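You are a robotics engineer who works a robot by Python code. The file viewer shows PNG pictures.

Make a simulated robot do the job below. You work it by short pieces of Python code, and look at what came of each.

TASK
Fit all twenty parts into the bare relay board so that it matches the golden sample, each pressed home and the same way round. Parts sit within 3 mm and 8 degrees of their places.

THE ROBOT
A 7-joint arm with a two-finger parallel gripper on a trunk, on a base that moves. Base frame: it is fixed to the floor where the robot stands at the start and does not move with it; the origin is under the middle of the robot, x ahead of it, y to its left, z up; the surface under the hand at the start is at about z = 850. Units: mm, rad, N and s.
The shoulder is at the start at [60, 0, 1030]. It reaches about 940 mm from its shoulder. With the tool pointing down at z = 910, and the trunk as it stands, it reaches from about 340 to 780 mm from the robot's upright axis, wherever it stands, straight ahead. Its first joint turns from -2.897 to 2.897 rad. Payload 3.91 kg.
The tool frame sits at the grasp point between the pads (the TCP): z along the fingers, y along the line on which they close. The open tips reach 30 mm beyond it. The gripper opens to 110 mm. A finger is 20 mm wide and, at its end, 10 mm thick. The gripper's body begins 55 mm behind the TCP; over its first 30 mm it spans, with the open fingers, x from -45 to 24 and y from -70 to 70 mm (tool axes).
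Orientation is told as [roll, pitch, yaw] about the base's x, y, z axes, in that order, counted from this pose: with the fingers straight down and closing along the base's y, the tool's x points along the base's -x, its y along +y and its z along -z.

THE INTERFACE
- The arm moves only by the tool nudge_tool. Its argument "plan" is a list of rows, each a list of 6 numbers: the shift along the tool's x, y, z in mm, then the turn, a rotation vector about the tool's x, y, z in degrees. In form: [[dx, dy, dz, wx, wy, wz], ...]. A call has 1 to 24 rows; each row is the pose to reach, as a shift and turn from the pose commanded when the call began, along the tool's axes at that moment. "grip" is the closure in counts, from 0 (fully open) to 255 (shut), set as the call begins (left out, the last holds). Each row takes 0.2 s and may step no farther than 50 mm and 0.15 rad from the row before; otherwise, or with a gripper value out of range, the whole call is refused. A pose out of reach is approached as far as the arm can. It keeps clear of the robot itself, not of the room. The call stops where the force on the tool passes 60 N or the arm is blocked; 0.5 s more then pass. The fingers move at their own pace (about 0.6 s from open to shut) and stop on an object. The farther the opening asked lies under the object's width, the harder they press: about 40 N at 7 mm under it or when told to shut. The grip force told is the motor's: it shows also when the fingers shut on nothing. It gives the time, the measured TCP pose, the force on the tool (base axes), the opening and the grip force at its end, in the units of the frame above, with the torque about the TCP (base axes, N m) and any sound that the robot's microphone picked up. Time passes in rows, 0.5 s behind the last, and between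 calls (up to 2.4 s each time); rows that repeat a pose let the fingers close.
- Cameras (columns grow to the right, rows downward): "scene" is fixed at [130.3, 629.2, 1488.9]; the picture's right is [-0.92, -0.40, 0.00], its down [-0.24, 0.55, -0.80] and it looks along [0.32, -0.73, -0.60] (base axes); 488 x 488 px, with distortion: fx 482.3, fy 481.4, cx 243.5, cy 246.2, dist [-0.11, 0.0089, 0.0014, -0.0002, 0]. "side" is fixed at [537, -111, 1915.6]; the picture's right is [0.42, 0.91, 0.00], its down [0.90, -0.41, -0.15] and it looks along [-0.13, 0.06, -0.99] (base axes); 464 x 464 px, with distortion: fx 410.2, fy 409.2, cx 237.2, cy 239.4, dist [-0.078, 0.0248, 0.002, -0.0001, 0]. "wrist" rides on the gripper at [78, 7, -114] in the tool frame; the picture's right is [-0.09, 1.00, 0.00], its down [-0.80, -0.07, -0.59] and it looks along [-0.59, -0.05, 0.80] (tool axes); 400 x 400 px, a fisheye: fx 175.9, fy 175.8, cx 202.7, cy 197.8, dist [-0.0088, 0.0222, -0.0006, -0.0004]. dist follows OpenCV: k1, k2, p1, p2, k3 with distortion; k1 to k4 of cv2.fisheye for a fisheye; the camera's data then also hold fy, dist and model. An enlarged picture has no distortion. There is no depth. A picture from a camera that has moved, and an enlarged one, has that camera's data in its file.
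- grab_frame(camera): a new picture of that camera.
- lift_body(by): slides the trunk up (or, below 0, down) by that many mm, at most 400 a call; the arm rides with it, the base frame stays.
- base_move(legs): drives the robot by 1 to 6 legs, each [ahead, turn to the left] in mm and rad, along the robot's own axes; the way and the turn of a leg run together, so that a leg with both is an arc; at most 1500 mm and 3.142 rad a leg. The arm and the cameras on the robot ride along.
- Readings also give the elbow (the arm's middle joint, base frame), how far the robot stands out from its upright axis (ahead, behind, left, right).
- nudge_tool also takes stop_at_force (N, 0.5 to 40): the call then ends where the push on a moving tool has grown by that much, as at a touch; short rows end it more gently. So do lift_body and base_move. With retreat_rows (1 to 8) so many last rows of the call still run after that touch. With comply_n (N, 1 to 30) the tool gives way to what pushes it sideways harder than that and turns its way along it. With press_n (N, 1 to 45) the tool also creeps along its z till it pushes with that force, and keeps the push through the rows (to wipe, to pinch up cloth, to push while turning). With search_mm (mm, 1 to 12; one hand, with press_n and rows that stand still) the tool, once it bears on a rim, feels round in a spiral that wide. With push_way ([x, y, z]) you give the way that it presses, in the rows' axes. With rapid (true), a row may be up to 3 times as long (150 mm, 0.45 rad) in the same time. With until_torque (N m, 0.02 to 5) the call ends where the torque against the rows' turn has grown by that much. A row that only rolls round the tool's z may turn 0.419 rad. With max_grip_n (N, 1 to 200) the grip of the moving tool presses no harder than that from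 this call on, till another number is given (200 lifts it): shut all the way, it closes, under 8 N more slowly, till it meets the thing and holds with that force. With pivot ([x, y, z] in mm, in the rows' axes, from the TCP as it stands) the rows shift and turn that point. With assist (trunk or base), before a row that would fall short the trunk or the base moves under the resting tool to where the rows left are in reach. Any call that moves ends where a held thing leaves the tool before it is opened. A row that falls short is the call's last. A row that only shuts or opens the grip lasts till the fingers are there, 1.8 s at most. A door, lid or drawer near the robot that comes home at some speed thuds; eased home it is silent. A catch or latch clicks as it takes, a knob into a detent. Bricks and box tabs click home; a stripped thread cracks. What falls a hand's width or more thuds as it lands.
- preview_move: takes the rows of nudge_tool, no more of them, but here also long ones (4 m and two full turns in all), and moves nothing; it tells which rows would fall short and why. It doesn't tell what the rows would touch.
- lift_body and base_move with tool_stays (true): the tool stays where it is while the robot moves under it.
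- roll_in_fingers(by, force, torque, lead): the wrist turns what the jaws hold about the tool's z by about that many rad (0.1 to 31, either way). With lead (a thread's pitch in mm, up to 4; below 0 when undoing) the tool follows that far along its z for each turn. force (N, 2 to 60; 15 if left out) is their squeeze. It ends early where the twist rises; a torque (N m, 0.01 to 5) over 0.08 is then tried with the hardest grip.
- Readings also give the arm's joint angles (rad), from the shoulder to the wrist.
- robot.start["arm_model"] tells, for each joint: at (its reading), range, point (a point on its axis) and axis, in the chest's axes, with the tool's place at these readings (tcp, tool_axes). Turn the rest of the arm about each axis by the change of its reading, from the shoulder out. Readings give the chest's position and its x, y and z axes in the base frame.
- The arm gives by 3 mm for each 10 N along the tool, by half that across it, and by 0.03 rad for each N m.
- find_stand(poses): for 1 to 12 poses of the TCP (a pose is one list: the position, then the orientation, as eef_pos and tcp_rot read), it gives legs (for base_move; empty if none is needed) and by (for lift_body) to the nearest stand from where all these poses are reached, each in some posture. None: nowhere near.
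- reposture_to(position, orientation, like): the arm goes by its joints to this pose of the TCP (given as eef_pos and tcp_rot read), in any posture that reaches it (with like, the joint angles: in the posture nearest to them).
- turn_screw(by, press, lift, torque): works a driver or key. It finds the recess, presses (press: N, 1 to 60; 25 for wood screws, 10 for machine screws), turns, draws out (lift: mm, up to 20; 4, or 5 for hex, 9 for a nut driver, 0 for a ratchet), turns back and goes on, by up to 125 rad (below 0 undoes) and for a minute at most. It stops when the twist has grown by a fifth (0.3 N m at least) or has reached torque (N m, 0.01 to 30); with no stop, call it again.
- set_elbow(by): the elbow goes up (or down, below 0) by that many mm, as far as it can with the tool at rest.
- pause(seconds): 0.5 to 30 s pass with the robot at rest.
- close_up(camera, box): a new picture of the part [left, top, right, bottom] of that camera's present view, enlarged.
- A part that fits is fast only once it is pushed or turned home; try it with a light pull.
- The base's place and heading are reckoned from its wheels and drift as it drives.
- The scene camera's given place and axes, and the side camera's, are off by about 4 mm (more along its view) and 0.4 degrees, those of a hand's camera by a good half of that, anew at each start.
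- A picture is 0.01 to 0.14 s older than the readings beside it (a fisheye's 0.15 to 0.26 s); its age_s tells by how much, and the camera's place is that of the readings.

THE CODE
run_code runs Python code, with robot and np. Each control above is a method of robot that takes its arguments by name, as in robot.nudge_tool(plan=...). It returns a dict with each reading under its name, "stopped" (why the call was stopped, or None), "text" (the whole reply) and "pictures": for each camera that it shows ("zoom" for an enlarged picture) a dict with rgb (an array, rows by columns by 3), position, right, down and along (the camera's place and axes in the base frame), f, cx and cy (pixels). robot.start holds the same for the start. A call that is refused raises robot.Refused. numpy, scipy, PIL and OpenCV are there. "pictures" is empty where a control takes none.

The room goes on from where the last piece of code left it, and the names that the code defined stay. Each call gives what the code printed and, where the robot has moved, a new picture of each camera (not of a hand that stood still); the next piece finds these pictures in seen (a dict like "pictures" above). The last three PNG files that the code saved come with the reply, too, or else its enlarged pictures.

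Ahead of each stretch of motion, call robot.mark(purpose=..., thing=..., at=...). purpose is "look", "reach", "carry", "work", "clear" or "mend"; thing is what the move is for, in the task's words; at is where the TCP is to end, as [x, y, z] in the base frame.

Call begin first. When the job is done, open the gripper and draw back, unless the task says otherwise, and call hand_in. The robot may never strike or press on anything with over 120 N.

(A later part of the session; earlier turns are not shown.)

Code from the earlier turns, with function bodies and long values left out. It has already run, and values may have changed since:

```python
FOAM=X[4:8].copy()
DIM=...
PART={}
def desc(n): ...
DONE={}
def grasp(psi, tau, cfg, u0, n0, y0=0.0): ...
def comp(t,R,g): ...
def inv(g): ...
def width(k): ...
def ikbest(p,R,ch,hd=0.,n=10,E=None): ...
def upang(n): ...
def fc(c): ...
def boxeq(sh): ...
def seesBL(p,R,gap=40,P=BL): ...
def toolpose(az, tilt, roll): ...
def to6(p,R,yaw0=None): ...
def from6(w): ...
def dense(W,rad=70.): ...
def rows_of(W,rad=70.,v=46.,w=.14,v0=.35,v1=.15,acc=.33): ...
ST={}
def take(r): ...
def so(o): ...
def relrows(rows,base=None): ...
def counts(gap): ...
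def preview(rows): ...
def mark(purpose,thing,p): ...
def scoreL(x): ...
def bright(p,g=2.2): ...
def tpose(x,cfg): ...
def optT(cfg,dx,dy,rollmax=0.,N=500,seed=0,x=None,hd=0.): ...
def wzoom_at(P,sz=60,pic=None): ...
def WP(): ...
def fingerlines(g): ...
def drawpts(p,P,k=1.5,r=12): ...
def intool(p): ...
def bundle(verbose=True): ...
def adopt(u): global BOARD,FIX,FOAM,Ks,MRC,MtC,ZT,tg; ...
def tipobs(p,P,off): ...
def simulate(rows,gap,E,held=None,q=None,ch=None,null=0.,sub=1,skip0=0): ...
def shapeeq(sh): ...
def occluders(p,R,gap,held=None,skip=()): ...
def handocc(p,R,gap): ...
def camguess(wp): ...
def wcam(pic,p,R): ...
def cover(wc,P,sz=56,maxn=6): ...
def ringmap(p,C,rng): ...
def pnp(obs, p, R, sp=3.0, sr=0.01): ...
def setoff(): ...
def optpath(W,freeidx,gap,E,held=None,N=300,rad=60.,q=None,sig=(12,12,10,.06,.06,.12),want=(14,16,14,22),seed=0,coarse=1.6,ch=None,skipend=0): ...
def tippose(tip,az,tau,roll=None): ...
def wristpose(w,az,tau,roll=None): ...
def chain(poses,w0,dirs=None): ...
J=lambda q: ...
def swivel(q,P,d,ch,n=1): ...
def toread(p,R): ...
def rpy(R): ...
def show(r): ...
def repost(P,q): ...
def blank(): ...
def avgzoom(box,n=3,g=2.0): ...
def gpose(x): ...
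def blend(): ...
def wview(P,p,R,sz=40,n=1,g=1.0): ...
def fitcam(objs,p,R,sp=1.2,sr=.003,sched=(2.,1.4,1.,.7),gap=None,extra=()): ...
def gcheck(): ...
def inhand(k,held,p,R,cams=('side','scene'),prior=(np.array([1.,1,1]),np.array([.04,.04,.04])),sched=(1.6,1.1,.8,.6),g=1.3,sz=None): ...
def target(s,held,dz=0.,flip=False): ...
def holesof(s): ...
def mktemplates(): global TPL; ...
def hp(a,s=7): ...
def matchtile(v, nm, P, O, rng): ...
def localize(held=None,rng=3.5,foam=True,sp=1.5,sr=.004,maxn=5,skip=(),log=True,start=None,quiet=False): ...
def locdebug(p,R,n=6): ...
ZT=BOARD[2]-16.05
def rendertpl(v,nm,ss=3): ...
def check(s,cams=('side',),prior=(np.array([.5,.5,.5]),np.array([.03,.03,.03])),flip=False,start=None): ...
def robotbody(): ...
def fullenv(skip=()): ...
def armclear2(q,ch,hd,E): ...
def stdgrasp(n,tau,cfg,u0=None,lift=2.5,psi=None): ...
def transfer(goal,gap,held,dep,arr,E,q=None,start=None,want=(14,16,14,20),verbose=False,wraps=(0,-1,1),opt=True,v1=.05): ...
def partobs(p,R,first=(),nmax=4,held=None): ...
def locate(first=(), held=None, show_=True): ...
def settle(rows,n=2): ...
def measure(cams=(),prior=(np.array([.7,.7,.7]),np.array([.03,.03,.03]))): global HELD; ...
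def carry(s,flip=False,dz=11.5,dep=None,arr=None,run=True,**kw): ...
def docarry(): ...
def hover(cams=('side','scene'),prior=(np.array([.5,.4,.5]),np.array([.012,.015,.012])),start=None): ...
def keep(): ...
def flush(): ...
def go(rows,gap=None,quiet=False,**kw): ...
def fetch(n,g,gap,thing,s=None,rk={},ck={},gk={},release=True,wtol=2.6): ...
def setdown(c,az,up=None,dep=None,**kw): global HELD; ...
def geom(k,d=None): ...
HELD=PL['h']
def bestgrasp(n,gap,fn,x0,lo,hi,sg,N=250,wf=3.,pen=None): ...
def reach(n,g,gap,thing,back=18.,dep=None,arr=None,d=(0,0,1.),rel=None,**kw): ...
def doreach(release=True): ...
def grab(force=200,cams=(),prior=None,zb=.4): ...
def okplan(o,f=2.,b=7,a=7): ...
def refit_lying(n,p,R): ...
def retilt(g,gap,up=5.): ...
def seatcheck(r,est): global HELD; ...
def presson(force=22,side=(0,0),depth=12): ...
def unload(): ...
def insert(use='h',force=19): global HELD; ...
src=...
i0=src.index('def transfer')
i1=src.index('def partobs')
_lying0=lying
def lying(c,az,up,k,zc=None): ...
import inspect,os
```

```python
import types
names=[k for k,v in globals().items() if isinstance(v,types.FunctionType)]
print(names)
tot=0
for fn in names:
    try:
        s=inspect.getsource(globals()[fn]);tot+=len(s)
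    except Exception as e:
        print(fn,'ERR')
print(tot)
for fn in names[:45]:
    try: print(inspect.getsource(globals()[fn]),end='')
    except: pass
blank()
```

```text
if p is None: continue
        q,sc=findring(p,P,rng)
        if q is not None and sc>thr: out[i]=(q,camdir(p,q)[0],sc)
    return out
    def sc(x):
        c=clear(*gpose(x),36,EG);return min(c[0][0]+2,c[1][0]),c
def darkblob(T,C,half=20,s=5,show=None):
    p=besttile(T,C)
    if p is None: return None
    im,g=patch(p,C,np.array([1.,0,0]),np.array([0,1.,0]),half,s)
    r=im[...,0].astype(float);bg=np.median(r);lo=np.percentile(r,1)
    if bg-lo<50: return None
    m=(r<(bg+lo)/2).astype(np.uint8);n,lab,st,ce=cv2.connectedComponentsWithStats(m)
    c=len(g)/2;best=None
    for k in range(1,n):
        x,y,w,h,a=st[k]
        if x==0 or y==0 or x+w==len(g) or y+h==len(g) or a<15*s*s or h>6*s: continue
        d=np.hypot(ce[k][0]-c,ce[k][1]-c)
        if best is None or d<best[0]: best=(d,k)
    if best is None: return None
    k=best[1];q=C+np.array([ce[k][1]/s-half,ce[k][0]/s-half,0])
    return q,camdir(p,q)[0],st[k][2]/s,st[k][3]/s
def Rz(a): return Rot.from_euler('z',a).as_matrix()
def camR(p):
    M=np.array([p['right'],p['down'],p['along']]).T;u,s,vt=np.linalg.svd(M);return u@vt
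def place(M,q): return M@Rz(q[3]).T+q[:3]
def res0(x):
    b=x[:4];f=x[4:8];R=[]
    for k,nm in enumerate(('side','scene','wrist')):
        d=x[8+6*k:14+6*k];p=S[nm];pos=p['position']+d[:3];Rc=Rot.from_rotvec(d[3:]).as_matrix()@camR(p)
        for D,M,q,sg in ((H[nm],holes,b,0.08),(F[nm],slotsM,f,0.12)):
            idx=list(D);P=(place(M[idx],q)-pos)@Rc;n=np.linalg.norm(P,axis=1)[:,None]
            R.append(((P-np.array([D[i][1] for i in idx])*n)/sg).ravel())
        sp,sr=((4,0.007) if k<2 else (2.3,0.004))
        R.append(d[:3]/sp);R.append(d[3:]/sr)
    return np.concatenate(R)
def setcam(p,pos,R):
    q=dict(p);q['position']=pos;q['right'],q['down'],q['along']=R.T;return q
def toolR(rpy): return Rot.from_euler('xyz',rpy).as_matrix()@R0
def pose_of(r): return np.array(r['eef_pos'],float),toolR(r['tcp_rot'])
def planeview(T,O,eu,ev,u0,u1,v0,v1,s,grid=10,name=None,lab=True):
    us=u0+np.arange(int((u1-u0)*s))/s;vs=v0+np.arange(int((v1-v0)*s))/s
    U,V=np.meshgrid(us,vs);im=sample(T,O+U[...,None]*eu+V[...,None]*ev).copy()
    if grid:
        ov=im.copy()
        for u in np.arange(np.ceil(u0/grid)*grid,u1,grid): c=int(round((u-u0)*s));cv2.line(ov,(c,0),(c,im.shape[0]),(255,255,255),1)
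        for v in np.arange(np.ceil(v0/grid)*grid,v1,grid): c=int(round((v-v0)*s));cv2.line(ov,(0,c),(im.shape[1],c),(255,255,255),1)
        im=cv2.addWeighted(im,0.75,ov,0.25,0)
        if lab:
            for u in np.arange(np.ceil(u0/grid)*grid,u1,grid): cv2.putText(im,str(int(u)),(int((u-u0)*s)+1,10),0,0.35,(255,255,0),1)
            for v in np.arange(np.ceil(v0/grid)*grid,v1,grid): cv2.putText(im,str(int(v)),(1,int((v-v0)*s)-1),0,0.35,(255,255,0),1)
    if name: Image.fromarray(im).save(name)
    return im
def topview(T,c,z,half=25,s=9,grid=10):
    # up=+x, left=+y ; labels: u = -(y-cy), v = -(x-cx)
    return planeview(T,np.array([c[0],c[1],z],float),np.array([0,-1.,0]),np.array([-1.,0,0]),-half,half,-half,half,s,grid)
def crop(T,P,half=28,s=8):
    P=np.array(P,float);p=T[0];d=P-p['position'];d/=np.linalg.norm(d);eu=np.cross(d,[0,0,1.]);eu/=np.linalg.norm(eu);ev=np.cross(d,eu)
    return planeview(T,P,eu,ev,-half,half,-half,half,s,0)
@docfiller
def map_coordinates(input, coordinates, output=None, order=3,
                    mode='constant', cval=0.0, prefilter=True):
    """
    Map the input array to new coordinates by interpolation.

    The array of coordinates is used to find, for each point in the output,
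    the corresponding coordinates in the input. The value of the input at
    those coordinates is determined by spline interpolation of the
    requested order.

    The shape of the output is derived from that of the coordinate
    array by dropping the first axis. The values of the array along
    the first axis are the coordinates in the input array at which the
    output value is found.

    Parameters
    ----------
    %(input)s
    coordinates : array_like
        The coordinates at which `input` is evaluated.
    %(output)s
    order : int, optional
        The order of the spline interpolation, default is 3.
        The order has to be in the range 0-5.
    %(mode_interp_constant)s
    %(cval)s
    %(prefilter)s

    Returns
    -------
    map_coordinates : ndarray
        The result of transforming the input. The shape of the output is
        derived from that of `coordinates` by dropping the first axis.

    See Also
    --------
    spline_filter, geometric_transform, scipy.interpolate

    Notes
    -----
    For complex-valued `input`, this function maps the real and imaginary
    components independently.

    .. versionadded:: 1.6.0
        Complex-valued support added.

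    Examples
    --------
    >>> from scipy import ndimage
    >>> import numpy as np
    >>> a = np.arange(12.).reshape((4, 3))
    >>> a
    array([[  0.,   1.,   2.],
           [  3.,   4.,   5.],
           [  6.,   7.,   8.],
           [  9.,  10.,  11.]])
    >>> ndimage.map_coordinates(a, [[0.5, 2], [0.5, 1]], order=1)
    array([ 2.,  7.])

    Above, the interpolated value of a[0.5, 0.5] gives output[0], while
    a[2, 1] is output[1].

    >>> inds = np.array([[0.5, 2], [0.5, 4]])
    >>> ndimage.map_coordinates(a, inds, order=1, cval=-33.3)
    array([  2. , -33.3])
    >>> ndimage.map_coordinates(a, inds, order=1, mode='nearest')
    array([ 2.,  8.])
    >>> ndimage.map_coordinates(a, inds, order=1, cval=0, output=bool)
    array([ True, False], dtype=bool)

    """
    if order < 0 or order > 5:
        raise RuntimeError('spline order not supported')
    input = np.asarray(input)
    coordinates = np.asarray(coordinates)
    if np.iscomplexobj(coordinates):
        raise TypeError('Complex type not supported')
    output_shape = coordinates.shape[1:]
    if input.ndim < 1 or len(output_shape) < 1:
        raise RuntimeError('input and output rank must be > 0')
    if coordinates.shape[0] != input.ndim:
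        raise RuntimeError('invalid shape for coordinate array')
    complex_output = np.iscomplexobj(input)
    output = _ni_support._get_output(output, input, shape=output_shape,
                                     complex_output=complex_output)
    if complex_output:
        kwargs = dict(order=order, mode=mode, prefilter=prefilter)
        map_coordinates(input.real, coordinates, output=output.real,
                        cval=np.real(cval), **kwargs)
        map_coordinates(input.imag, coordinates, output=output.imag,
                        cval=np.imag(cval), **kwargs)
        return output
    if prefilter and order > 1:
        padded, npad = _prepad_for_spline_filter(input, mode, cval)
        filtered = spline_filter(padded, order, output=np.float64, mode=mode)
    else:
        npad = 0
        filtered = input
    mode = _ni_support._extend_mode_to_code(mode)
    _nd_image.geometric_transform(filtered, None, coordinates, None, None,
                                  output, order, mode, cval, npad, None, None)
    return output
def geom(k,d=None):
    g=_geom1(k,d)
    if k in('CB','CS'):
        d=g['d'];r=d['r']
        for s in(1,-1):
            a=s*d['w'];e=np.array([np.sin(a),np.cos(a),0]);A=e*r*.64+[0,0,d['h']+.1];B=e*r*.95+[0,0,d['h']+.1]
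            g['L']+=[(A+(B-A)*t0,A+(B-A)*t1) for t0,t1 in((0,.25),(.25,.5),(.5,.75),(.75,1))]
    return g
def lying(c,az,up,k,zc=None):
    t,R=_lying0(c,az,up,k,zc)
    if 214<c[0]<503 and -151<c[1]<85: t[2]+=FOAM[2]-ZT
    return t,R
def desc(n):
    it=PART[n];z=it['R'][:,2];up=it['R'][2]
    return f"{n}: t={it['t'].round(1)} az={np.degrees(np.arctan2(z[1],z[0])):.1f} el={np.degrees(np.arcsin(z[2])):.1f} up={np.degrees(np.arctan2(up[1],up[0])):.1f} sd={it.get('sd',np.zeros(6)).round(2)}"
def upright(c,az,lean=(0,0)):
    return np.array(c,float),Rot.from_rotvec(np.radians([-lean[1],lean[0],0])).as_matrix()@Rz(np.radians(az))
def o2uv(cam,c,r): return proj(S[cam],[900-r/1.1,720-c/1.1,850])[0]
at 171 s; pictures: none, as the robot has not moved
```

```python
print(names)
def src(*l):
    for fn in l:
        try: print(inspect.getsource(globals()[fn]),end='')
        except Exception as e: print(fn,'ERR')
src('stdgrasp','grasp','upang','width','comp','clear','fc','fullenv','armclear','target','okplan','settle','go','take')
blank()
```

```text
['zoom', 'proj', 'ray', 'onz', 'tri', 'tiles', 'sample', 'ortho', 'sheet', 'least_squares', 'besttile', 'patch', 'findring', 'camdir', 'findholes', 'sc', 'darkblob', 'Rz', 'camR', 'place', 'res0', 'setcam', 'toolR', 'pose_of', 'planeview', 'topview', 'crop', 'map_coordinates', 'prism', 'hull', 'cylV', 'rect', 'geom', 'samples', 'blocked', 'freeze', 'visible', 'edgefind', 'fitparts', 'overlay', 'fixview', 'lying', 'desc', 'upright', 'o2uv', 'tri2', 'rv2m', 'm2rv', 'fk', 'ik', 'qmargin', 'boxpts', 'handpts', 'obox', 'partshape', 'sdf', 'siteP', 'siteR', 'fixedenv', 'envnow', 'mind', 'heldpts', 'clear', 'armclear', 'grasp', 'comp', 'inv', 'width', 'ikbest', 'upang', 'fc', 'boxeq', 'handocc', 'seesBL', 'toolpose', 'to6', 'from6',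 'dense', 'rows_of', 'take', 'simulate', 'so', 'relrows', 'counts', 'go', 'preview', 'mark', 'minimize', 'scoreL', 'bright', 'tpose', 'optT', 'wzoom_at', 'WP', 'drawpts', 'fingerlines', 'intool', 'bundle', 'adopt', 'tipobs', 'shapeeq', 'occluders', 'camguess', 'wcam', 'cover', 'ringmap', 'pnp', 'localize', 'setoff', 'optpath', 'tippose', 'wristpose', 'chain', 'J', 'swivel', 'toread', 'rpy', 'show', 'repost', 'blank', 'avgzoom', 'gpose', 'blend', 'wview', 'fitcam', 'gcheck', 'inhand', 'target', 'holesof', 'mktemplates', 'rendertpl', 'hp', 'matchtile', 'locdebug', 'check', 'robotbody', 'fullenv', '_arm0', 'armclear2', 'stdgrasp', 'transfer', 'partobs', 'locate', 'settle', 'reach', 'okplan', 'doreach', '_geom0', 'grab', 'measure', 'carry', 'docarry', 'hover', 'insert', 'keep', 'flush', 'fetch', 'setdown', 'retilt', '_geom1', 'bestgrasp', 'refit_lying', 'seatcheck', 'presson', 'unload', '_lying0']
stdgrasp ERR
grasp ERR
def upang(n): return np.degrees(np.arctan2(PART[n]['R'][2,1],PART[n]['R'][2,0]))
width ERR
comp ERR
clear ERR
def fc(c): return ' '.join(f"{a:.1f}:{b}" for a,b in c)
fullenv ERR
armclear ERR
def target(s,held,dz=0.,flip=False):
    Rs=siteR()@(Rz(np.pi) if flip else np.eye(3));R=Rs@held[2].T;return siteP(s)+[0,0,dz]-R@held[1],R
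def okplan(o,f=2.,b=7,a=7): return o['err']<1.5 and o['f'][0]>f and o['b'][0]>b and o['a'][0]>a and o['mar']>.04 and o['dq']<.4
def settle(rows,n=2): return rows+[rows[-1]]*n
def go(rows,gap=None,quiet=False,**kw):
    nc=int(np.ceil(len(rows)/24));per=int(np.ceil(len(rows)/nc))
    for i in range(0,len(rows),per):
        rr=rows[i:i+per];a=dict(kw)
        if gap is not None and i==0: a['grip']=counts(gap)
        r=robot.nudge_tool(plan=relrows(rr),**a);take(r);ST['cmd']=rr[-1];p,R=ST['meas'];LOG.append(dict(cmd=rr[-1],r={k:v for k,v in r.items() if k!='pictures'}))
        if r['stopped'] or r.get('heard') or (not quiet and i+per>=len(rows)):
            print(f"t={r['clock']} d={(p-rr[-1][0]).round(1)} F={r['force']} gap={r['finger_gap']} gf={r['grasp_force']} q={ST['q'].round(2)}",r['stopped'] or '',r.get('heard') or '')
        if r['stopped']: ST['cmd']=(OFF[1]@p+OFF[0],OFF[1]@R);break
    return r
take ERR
at 171 s; pictures: none, as the robot has not moved
```

```python
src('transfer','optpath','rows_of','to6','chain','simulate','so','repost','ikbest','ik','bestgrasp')
blank()
```

```text
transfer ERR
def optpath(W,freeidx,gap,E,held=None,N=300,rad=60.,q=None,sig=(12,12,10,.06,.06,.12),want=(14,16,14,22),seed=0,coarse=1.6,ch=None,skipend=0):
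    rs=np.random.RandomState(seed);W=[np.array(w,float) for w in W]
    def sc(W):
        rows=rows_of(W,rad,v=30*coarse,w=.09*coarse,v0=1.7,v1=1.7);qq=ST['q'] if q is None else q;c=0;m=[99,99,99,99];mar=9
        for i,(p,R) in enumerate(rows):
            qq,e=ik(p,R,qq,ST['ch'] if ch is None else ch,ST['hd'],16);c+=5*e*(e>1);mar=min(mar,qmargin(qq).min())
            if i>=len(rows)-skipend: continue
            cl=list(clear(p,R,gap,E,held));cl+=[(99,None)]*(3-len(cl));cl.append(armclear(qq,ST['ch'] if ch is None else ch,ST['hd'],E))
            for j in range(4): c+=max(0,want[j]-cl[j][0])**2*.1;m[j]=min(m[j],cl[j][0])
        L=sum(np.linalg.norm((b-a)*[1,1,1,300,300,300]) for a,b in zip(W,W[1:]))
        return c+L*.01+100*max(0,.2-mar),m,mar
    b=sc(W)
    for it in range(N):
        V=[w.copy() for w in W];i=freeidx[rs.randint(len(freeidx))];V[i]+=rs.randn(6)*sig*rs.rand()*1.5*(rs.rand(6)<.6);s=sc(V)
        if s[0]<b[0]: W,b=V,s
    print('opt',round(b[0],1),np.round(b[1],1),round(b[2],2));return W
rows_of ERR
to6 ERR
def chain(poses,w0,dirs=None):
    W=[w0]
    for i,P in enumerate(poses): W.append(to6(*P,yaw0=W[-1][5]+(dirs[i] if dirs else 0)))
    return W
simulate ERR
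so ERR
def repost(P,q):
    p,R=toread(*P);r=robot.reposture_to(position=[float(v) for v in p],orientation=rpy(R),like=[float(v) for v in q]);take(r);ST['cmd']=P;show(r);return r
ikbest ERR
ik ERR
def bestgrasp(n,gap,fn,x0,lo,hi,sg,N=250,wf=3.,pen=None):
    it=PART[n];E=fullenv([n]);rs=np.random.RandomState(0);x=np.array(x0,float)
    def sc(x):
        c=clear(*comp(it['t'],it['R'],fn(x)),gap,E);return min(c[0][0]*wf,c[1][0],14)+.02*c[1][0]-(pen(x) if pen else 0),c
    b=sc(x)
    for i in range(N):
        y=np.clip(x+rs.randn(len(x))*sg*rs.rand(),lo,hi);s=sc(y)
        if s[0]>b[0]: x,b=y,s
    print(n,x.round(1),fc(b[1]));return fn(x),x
at 171 s; pictures: none, as the robot has not moved
```

```python
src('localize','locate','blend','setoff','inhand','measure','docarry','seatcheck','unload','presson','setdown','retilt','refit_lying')
blank()
```

```text
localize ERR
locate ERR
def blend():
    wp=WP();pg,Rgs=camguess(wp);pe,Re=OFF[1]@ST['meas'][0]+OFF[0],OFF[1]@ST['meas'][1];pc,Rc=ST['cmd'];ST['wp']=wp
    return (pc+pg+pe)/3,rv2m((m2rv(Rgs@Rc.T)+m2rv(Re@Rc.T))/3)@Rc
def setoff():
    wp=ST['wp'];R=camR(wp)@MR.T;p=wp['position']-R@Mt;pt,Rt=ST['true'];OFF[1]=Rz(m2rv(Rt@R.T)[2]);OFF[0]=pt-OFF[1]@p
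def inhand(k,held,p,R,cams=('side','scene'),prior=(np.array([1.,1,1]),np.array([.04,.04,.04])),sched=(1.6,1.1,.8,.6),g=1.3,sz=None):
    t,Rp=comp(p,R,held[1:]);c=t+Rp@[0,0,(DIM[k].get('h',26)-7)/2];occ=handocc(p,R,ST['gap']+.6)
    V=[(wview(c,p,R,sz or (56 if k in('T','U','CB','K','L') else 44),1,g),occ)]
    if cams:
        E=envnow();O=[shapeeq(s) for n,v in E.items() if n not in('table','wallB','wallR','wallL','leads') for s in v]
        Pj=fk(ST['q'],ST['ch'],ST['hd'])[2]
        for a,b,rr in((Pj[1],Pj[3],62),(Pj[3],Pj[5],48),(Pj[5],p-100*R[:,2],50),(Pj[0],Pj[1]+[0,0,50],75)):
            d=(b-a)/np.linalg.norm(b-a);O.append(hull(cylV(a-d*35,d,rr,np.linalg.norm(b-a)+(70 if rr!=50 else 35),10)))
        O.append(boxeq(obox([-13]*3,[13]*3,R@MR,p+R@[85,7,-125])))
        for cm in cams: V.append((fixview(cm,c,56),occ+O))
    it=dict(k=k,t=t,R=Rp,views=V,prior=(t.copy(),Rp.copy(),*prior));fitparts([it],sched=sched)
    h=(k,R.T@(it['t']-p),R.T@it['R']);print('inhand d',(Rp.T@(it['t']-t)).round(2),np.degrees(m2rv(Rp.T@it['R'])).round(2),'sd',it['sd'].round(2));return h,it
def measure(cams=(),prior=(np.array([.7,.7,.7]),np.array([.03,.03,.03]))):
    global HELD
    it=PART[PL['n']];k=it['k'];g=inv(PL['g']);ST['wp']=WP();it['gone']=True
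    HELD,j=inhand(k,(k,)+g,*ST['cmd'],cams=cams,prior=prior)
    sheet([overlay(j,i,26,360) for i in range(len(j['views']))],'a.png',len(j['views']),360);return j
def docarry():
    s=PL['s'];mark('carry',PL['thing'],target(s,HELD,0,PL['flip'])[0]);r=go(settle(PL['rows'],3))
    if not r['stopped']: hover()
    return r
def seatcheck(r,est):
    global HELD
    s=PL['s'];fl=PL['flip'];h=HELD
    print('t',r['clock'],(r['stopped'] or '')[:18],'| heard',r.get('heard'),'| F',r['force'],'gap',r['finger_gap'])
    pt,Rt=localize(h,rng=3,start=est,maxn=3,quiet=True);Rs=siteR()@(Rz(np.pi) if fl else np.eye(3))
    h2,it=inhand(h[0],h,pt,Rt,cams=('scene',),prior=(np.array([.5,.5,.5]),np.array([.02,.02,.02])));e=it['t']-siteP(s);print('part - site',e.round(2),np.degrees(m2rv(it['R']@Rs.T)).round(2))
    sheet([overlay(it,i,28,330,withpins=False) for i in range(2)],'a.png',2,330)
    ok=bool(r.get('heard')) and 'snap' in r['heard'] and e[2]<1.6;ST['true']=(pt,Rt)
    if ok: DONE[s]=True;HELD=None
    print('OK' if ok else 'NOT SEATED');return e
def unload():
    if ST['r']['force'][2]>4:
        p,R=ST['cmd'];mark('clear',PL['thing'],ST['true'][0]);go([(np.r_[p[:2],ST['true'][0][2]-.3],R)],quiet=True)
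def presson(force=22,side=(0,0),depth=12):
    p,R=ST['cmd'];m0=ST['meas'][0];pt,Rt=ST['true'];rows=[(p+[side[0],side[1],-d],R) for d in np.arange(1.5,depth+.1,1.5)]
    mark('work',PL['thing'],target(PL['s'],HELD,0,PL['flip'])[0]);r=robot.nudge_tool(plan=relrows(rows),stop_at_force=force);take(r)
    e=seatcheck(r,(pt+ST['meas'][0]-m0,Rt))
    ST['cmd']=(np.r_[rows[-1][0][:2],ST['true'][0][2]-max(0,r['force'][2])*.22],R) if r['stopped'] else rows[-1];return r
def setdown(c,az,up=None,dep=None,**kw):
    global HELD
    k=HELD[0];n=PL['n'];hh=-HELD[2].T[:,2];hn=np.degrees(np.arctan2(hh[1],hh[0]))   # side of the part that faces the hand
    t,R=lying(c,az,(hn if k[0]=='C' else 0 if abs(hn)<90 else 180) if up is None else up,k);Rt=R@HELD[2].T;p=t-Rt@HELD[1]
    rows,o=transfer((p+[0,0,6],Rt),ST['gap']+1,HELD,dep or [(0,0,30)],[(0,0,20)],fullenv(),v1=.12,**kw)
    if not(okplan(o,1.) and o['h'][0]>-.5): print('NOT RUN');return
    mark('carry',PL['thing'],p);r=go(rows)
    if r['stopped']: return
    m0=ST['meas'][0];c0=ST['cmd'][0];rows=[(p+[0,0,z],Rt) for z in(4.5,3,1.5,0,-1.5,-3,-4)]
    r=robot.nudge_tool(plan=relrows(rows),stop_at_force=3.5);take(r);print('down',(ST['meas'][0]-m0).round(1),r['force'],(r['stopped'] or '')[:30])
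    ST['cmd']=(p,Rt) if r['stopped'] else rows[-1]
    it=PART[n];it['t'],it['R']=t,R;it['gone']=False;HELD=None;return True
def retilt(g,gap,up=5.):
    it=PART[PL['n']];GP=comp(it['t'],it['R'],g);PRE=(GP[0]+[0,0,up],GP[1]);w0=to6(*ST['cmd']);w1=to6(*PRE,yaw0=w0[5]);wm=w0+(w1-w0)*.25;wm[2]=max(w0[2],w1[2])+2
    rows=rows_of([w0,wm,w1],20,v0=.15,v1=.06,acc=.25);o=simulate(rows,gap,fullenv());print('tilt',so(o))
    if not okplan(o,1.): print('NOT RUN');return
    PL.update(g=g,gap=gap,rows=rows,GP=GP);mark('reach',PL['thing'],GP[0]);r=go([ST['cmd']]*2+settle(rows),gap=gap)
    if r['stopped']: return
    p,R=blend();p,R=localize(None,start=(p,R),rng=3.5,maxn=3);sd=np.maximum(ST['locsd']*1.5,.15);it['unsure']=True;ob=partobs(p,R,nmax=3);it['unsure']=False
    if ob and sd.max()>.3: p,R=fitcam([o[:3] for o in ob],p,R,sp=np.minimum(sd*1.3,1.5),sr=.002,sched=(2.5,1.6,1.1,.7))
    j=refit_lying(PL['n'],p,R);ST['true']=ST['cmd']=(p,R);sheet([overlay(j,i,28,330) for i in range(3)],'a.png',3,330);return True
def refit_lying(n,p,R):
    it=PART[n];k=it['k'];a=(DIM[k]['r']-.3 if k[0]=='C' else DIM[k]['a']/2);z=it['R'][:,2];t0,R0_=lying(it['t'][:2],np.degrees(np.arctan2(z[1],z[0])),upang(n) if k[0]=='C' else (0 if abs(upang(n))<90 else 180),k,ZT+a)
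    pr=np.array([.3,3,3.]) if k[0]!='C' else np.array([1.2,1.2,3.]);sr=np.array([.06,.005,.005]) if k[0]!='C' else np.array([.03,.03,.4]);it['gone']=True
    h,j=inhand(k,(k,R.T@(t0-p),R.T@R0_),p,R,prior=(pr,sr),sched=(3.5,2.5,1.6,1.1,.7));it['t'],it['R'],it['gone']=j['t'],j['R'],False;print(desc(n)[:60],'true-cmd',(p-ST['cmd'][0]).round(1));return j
at 171 s; pictures: none, as the robot has not moved
```

```python
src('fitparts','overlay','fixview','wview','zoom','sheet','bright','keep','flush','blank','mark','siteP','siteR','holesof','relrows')
for n in PART: print(desc(n),PART[n]['k'])
print(DONE,ST.keys())
blank()
```

```text
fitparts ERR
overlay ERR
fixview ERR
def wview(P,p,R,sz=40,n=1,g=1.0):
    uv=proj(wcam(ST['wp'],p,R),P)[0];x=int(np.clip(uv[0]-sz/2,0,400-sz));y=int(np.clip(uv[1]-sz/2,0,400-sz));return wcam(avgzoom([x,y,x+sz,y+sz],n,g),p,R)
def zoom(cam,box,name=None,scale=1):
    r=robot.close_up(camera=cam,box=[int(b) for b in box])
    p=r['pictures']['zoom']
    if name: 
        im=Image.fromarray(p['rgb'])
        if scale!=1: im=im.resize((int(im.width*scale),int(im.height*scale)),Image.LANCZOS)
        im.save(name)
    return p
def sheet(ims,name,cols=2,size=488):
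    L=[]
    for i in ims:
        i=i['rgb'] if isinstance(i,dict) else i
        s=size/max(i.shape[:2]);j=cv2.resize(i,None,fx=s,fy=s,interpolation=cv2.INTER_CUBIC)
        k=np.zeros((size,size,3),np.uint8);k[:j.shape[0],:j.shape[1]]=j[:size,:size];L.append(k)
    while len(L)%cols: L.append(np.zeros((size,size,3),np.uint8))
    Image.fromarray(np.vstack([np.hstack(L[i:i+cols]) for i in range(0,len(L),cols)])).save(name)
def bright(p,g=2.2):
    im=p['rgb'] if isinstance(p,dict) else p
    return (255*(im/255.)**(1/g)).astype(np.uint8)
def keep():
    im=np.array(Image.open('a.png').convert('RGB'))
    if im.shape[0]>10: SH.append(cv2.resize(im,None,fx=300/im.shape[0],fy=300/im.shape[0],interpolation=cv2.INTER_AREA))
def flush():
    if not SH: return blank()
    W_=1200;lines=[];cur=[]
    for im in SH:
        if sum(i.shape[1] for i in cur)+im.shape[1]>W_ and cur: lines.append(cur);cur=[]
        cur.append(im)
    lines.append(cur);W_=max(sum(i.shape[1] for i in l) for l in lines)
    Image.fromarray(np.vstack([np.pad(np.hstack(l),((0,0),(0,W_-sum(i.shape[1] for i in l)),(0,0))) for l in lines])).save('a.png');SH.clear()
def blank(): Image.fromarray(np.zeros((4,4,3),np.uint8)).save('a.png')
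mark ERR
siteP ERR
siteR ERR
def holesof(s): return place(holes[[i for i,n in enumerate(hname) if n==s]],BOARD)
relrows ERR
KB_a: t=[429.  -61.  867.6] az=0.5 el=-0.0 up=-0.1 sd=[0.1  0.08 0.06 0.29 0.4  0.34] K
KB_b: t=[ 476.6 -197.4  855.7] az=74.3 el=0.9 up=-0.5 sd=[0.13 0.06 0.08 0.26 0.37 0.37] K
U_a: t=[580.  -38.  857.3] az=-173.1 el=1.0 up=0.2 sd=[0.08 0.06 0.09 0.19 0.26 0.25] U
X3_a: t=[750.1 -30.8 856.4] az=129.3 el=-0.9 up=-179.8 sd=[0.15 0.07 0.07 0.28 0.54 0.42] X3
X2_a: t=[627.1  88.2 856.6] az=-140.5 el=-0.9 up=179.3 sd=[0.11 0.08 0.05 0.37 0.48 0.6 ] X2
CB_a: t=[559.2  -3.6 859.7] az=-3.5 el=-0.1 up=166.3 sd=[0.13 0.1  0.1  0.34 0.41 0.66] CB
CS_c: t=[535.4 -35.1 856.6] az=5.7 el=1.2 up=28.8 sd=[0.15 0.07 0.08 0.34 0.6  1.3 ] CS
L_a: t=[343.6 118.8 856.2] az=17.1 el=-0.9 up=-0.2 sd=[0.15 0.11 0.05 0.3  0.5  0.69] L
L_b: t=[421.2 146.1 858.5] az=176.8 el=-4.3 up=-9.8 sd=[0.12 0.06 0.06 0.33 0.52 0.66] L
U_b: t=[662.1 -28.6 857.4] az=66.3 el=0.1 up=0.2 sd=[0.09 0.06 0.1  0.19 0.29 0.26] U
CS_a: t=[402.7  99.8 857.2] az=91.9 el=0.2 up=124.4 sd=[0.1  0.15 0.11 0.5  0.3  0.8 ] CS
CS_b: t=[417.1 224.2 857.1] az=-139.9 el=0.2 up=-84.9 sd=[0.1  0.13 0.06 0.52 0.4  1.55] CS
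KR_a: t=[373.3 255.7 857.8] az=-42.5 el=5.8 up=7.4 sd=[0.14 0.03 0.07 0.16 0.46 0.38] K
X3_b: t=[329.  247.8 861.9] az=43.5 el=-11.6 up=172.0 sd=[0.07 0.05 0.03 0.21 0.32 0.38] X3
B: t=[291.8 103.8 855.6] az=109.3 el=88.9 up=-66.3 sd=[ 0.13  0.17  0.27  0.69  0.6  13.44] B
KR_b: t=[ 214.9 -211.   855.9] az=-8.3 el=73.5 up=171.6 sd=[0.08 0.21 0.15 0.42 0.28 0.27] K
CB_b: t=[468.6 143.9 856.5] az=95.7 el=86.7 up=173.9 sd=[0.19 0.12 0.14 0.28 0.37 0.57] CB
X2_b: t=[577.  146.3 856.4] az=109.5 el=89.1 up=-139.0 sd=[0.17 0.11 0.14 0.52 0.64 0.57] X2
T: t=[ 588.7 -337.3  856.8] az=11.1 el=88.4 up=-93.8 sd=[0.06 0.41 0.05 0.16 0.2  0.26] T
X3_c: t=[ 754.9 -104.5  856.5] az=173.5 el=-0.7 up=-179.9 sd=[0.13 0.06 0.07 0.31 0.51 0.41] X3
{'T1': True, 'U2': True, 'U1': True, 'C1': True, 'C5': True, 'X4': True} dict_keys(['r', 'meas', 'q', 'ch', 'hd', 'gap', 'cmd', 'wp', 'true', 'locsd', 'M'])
at 171 s; pictures: none, as the robot has not moved
```

```python
import re
ALL=''.join(open(f'lib{i}.py').read()+'\n' for i in range(1,8))
def lsrc(*l):
    for fn in l:
        m=list(re.finditer(r'^def '+fn+r'\(.*?(?=^\S)',ALL+'\nX',re.S|re.M))
        print(m[-1].group(0) if m else fn+' NONE\n',end='')
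lsrc('stdgrasp','grasp','width','comp','clear','fullenv','envnow','fixedenv','armclear','take','transfer','rows_of','to6','from6','simulate','so','ikbest','ik','handpts','robotbody','mark','siteP','siteR','relrows')
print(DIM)
blank()
```

```text
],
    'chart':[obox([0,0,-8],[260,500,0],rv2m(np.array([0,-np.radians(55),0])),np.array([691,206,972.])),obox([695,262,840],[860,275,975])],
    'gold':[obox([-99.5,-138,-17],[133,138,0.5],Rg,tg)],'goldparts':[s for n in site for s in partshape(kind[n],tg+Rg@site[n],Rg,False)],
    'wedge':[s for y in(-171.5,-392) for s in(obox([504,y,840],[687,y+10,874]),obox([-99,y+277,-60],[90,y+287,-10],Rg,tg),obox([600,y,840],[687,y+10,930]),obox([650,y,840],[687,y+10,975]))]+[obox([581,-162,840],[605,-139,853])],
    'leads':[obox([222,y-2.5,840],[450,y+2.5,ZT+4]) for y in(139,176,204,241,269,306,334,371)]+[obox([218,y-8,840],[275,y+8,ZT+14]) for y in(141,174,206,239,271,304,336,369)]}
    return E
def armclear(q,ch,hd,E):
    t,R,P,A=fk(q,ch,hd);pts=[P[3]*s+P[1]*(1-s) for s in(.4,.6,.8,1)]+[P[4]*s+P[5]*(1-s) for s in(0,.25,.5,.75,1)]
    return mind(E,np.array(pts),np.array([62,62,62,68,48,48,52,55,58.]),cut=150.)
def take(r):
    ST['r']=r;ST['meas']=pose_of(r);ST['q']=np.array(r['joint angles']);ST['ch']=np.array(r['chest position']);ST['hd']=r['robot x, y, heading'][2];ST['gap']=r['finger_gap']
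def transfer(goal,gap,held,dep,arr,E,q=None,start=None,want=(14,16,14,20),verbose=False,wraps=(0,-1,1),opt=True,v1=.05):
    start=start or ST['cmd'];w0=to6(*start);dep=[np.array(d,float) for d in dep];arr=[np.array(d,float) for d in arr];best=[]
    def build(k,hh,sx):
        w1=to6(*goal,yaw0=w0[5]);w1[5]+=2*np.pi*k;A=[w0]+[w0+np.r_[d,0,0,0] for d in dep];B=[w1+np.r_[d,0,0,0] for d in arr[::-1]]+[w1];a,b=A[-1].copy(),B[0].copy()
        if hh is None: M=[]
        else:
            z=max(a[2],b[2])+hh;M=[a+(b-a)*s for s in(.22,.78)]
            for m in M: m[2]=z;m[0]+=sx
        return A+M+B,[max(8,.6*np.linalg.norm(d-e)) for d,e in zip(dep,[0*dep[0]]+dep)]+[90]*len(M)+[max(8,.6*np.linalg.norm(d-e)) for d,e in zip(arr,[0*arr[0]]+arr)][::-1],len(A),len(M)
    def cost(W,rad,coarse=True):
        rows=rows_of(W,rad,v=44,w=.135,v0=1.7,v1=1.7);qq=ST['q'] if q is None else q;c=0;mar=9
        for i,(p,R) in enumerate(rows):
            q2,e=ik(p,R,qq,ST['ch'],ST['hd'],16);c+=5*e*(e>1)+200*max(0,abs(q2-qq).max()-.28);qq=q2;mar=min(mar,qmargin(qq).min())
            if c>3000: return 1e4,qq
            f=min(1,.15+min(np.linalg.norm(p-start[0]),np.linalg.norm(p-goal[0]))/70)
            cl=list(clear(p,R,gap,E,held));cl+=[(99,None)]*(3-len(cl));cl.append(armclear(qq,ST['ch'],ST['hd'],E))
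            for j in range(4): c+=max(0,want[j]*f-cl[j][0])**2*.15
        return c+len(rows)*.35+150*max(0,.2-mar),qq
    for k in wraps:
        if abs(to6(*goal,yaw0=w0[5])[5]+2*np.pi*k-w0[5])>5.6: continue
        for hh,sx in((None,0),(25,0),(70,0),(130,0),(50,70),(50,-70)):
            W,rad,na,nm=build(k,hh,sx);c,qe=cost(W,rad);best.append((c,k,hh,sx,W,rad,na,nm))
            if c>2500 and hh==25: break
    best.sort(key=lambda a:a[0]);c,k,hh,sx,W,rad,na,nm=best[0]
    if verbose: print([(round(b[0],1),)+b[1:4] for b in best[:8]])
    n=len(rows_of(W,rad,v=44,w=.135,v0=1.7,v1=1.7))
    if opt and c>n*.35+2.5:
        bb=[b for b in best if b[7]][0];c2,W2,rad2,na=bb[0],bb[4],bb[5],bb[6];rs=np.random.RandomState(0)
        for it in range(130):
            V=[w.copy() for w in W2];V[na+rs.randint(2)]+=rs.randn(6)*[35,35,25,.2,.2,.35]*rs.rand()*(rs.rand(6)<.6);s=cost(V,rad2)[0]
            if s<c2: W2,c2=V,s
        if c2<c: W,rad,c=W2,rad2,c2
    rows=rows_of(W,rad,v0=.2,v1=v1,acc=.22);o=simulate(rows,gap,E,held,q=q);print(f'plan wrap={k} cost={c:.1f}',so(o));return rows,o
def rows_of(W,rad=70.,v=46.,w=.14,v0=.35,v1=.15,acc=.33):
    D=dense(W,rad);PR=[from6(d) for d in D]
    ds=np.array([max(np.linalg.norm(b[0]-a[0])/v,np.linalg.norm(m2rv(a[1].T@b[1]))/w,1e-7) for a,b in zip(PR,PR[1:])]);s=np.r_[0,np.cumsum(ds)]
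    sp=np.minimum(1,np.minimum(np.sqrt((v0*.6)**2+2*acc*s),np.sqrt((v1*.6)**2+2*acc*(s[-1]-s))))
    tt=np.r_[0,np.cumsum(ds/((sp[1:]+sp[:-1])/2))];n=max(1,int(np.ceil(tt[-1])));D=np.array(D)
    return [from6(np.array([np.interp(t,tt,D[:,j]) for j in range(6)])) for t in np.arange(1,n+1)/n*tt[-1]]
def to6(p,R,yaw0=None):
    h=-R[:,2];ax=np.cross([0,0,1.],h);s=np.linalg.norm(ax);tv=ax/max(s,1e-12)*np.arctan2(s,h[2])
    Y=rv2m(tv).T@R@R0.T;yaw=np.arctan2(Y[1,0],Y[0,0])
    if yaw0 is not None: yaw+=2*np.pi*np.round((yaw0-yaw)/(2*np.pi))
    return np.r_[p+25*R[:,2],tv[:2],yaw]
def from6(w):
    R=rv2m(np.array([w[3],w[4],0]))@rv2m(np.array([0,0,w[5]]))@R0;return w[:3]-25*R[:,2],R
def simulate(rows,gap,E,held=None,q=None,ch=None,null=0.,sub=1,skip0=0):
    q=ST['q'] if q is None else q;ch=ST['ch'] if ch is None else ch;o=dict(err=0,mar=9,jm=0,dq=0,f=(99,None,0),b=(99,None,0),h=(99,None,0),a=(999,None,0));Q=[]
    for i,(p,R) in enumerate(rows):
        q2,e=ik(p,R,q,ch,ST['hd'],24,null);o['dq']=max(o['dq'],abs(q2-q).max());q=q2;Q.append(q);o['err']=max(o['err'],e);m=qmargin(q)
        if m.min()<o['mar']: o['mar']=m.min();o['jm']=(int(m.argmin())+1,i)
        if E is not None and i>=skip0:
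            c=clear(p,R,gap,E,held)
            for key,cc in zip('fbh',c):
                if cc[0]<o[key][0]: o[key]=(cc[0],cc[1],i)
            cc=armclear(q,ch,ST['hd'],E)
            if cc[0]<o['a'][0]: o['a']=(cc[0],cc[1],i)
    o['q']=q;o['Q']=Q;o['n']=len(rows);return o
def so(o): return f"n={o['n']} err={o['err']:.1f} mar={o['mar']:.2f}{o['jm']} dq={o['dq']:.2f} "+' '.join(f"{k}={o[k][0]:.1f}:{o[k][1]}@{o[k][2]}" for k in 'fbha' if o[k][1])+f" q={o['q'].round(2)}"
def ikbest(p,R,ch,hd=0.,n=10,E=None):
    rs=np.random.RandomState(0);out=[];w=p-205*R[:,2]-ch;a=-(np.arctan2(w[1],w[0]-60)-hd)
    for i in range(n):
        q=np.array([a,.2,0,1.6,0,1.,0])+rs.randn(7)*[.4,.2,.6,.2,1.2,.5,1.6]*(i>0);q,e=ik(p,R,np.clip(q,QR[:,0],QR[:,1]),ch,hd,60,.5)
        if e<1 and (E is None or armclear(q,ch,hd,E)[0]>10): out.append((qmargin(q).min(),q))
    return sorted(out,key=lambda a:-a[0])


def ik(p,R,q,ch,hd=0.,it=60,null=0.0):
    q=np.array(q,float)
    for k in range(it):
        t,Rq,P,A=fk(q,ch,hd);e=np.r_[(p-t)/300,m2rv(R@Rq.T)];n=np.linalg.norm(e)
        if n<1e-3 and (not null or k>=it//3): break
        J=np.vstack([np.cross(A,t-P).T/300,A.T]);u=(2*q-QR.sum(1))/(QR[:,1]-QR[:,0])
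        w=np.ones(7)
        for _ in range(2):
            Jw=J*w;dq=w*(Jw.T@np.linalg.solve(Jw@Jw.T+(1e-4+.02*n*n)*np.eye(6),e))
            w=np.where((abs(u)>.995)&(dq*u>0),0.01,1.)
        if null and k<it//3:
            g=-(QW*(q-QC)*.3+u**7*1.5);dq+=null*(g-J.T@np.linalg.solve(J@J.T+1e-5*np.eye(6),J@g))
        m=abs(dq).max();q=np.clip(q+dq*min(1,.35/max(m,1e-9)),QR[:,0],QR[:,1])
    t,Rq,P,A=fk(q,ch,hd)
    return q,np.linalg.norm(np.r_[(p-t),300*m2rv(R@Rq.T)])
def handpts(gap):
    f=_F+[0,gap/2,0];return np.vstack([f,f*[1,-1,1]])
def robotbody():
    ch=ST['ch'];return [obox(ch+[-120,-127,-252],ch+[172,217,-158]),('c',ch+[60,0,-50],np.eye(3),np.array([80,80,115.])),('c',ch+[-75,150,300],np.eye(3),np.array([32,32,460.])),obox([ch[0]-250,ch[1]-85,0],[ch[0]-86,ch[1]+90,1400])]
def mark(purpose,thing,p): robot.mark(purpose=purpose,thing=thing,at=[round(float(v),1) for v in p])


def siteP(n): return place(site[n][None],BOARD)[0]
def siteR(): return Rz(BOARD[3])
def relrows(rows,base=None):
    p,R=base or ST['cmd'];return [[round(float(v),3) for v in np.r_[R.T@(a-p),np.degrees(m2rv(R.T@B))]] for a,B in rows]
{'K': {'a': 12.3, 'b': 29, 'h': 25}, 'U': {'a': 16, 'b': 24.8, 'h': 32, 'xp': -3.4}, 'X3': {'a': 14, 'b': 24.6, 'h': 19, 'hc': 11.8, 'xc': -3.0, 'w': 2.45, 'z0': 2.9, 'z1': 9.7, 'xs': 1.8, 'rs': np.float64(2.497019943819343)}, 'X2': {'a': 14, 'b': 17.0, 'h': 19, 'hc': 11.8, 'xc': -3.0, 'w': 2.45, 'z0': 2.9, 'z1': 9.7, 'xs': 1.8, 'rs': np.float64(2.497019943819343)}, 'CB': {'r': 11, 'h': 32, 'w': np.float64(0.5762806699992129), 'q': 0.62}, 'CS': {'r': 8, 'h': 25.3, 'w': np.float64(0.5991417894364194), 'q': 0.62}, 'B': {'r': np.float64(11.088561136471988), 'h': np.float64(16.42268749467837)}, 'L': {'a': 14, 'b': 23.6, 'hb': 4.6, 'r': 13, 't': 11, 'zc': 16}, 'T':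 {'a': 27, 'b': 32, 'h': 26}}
at 171 s; pictures: none, as the robot has not moved
```

```python
lsrc('localize','locate','partobs','fitparts','overlay','fixview','fitcam','geom','partshape','heldpts','counts','toread','armclear2','mind')
blank()
```

```text
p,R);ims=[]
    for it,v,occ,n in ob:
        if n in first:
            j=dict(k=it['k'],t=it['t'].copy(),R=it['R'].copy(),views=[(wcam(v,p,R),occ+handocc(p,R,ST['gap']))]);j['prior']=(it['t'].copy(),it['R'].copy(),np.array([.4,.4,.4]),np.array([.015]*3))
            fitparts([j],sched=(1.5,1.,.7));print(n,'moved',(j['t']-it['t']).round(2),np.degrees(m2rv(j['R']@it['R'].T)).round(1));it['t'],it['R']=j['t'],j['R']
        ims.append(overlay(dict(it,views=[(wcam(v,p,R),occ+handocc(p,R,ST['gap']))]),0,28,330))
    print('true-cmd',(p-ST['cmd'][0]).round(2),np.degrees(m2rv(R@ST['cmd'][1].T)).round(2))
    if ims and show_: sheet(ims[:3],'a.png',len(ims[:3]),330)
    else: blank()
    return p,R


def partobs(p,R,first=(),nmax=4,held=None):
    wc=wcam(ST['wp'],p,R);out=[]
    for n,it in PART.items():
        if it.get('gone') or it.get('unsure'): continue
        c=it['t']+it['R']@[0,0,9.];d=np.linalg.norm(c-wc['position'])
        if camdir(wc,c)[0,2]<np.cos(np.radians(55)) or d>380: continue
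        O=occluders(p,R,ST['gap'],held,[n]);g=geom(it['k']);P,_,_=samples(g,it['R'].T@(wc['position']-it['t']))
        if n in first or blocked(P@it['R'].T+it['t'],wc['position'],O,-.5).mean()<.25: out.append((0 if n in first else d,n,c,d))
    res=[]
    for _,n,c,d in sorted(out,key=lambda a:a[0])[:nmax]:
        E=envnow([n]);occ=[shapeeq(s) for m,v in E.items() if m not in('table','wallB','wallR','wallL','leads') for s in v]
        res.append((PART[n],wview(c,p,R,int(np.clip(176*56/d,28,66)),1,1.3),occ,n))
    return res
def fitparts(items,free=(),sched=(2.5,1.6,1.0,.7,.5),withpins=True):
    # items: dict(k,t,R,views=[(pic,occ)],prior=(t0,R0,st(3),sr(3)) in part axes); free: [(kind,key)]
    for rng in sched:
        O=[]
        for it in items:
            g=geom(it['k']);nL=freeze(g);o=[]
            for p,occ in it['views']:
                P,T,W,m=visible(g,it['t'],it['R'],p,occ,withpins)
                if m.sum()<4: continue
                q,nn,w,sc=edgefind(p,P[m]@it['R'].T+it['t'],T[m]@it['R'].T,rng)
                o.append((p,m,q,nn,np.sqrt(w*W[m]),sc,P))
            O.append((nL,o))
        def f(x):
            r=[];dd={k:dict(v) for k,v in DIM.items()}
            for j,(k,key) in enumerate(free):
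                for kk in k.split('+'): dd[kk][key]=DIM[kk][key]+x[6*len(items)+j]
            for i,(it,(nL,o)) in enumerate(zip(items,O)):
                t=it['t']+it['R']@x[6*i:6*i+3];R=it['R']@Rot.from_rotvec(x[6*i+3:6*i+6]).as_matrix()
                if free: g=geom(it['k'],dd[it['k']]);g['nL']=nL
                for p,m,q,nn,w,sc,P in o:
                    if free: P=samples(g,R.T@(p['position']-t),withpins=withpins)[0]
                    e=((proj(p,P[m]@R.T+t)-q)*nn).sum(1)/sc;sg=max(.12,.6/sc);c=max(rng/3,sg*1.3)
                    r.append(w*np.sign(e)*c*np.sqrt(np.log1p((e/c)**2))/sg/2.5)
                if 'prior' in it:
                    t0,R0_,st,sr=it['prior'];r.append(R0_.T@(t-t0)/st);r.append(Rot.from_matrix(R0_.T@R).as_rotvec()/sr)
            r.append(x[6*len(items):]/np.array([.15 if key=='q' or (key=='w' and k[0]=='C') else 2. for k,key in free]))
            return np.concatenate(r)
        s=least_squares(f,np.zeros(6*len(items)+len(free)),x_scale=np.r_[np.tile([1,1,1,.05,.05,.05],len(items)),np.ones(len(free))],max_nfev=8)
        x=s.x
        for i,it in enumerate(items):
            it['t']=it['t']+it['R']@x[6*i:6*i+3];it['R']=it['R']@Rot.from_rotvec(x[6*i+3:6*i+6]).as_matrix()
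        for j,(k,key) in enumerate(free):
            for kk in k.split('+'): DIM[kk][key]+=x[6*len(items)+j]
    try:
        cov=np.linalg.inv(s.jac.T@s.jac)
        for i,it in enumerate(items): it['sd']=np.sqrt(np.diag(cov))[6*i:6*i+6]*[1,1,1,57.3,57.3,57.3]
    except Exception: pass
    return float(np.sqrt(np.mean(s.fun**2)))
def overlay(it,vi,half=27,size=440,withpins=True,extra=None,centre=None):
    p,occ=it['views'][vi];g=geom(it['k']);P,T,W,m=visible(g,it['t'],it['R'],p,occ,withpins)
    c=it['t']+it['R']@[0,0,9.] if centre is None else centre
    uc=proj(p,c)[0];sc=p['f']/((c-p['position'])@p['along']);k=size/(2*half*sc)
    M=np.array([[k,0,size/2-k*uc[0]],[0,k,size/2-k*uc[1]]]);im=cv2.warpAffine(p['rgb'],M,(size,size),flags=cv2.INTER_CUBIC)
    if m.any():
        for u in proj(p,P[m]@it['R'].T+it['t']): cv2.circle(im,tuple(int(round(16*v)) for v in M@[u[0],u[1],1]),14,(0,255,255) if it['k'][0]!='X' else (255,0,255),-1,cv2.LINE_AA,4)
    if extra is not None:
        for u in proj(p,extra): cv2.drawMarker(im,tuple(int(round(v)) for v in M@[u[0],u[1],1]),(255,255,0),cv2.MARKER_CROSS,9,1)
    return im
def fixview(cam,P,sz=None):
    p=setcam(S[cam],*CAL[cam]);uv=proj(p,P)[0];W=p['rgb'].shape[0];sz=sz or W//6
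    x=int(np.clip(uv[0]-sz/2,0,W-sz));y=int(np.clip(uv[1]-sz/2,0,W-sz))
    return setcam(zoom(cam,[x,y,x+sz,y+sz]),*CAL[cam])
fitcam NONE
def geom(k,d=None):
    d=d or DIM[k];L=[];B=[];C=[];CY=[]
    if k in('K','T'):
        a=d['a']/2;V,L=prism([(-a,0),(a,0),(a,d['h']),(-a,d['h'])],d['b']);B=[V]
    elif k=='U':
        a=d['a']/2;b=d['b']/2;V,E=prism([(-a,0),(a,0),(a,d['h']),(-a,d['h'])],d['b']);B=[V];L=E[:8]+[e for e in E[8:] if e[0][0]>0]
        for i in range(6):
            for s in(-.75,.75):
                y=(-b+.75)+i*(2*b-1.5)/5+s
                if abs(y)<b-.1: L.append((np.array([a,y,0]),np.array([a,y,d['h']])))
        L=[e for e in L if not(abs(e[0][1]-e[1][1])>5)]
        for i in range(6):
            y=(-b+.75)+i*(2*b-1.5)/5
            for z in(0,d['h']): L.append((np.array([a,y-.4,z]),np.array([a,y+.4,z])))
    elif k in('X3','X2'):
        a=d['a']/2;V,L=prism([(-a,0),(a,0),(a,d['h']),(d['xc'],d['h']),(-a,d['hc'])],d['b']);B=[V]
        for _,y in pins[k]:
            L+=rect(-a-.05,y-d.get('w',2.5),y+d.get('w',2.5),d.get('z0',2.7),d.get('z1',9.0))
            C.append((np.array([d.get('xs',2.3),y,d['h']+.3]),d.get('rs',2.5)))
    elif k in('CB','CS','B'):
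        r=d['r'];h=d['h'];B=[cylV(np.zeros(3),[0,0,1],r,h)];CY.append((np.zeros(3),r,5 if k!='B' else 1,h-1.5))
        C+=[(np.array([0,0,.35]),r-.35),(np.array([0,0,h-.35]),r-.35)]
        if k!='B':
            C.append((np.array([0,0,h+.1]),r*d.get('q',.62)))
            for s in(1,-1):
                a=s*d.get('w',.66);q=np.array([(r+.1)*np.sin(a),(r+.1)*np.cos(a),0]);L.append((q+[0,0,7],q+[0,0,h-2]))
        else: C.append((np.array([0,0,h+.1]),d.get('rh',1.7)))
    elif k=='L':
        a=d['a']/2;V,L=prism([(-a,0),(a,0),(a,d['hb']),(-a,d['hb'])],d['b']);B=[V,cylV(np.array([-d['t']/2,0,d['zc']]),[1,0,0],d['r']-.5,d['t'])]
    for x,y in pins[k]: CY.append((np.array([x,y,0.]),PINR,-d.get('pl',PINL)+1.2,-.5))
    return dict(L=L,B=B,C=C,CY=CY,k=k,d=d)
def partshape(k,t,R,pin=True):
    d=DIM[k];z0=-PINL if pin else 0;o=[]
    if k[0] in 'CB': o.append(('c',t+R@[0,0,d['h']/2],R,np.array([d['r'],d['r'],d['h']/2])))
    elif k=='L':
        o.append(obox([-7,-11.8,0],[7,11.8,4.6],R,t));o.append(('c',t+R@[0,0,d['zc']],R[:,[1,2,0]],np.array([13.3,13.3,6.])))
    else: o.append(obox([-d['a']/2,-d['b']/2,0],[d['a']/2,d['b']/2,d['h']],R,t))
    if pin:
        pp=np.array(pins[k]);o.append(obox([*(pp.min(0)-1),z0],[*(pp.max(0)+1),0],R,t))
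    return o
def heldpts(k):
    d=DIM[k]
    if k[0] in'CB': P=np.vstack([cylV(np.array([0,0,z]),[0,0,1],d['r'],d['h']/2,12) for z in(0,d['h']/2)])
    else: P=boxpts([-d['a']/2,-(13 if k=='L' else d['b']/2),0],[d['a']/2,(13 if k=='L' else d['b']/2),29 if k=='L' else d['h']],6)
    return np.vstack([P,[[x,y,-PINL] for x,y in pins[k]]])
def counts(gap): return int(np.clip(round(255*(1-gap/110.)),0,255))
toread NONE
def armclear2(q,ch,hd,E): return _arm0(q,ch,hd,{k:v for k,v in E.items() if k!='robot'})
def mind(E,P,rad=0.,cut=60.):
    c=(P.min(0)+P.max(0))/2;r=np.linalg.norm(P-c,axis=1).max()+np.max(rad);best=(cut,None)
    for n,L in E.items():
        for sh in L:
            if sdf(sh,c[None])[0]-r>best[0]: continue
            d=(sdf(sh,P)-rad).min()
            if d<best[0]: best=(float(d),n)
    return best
at 171 s; pictures: none, as the robot has not moved
```

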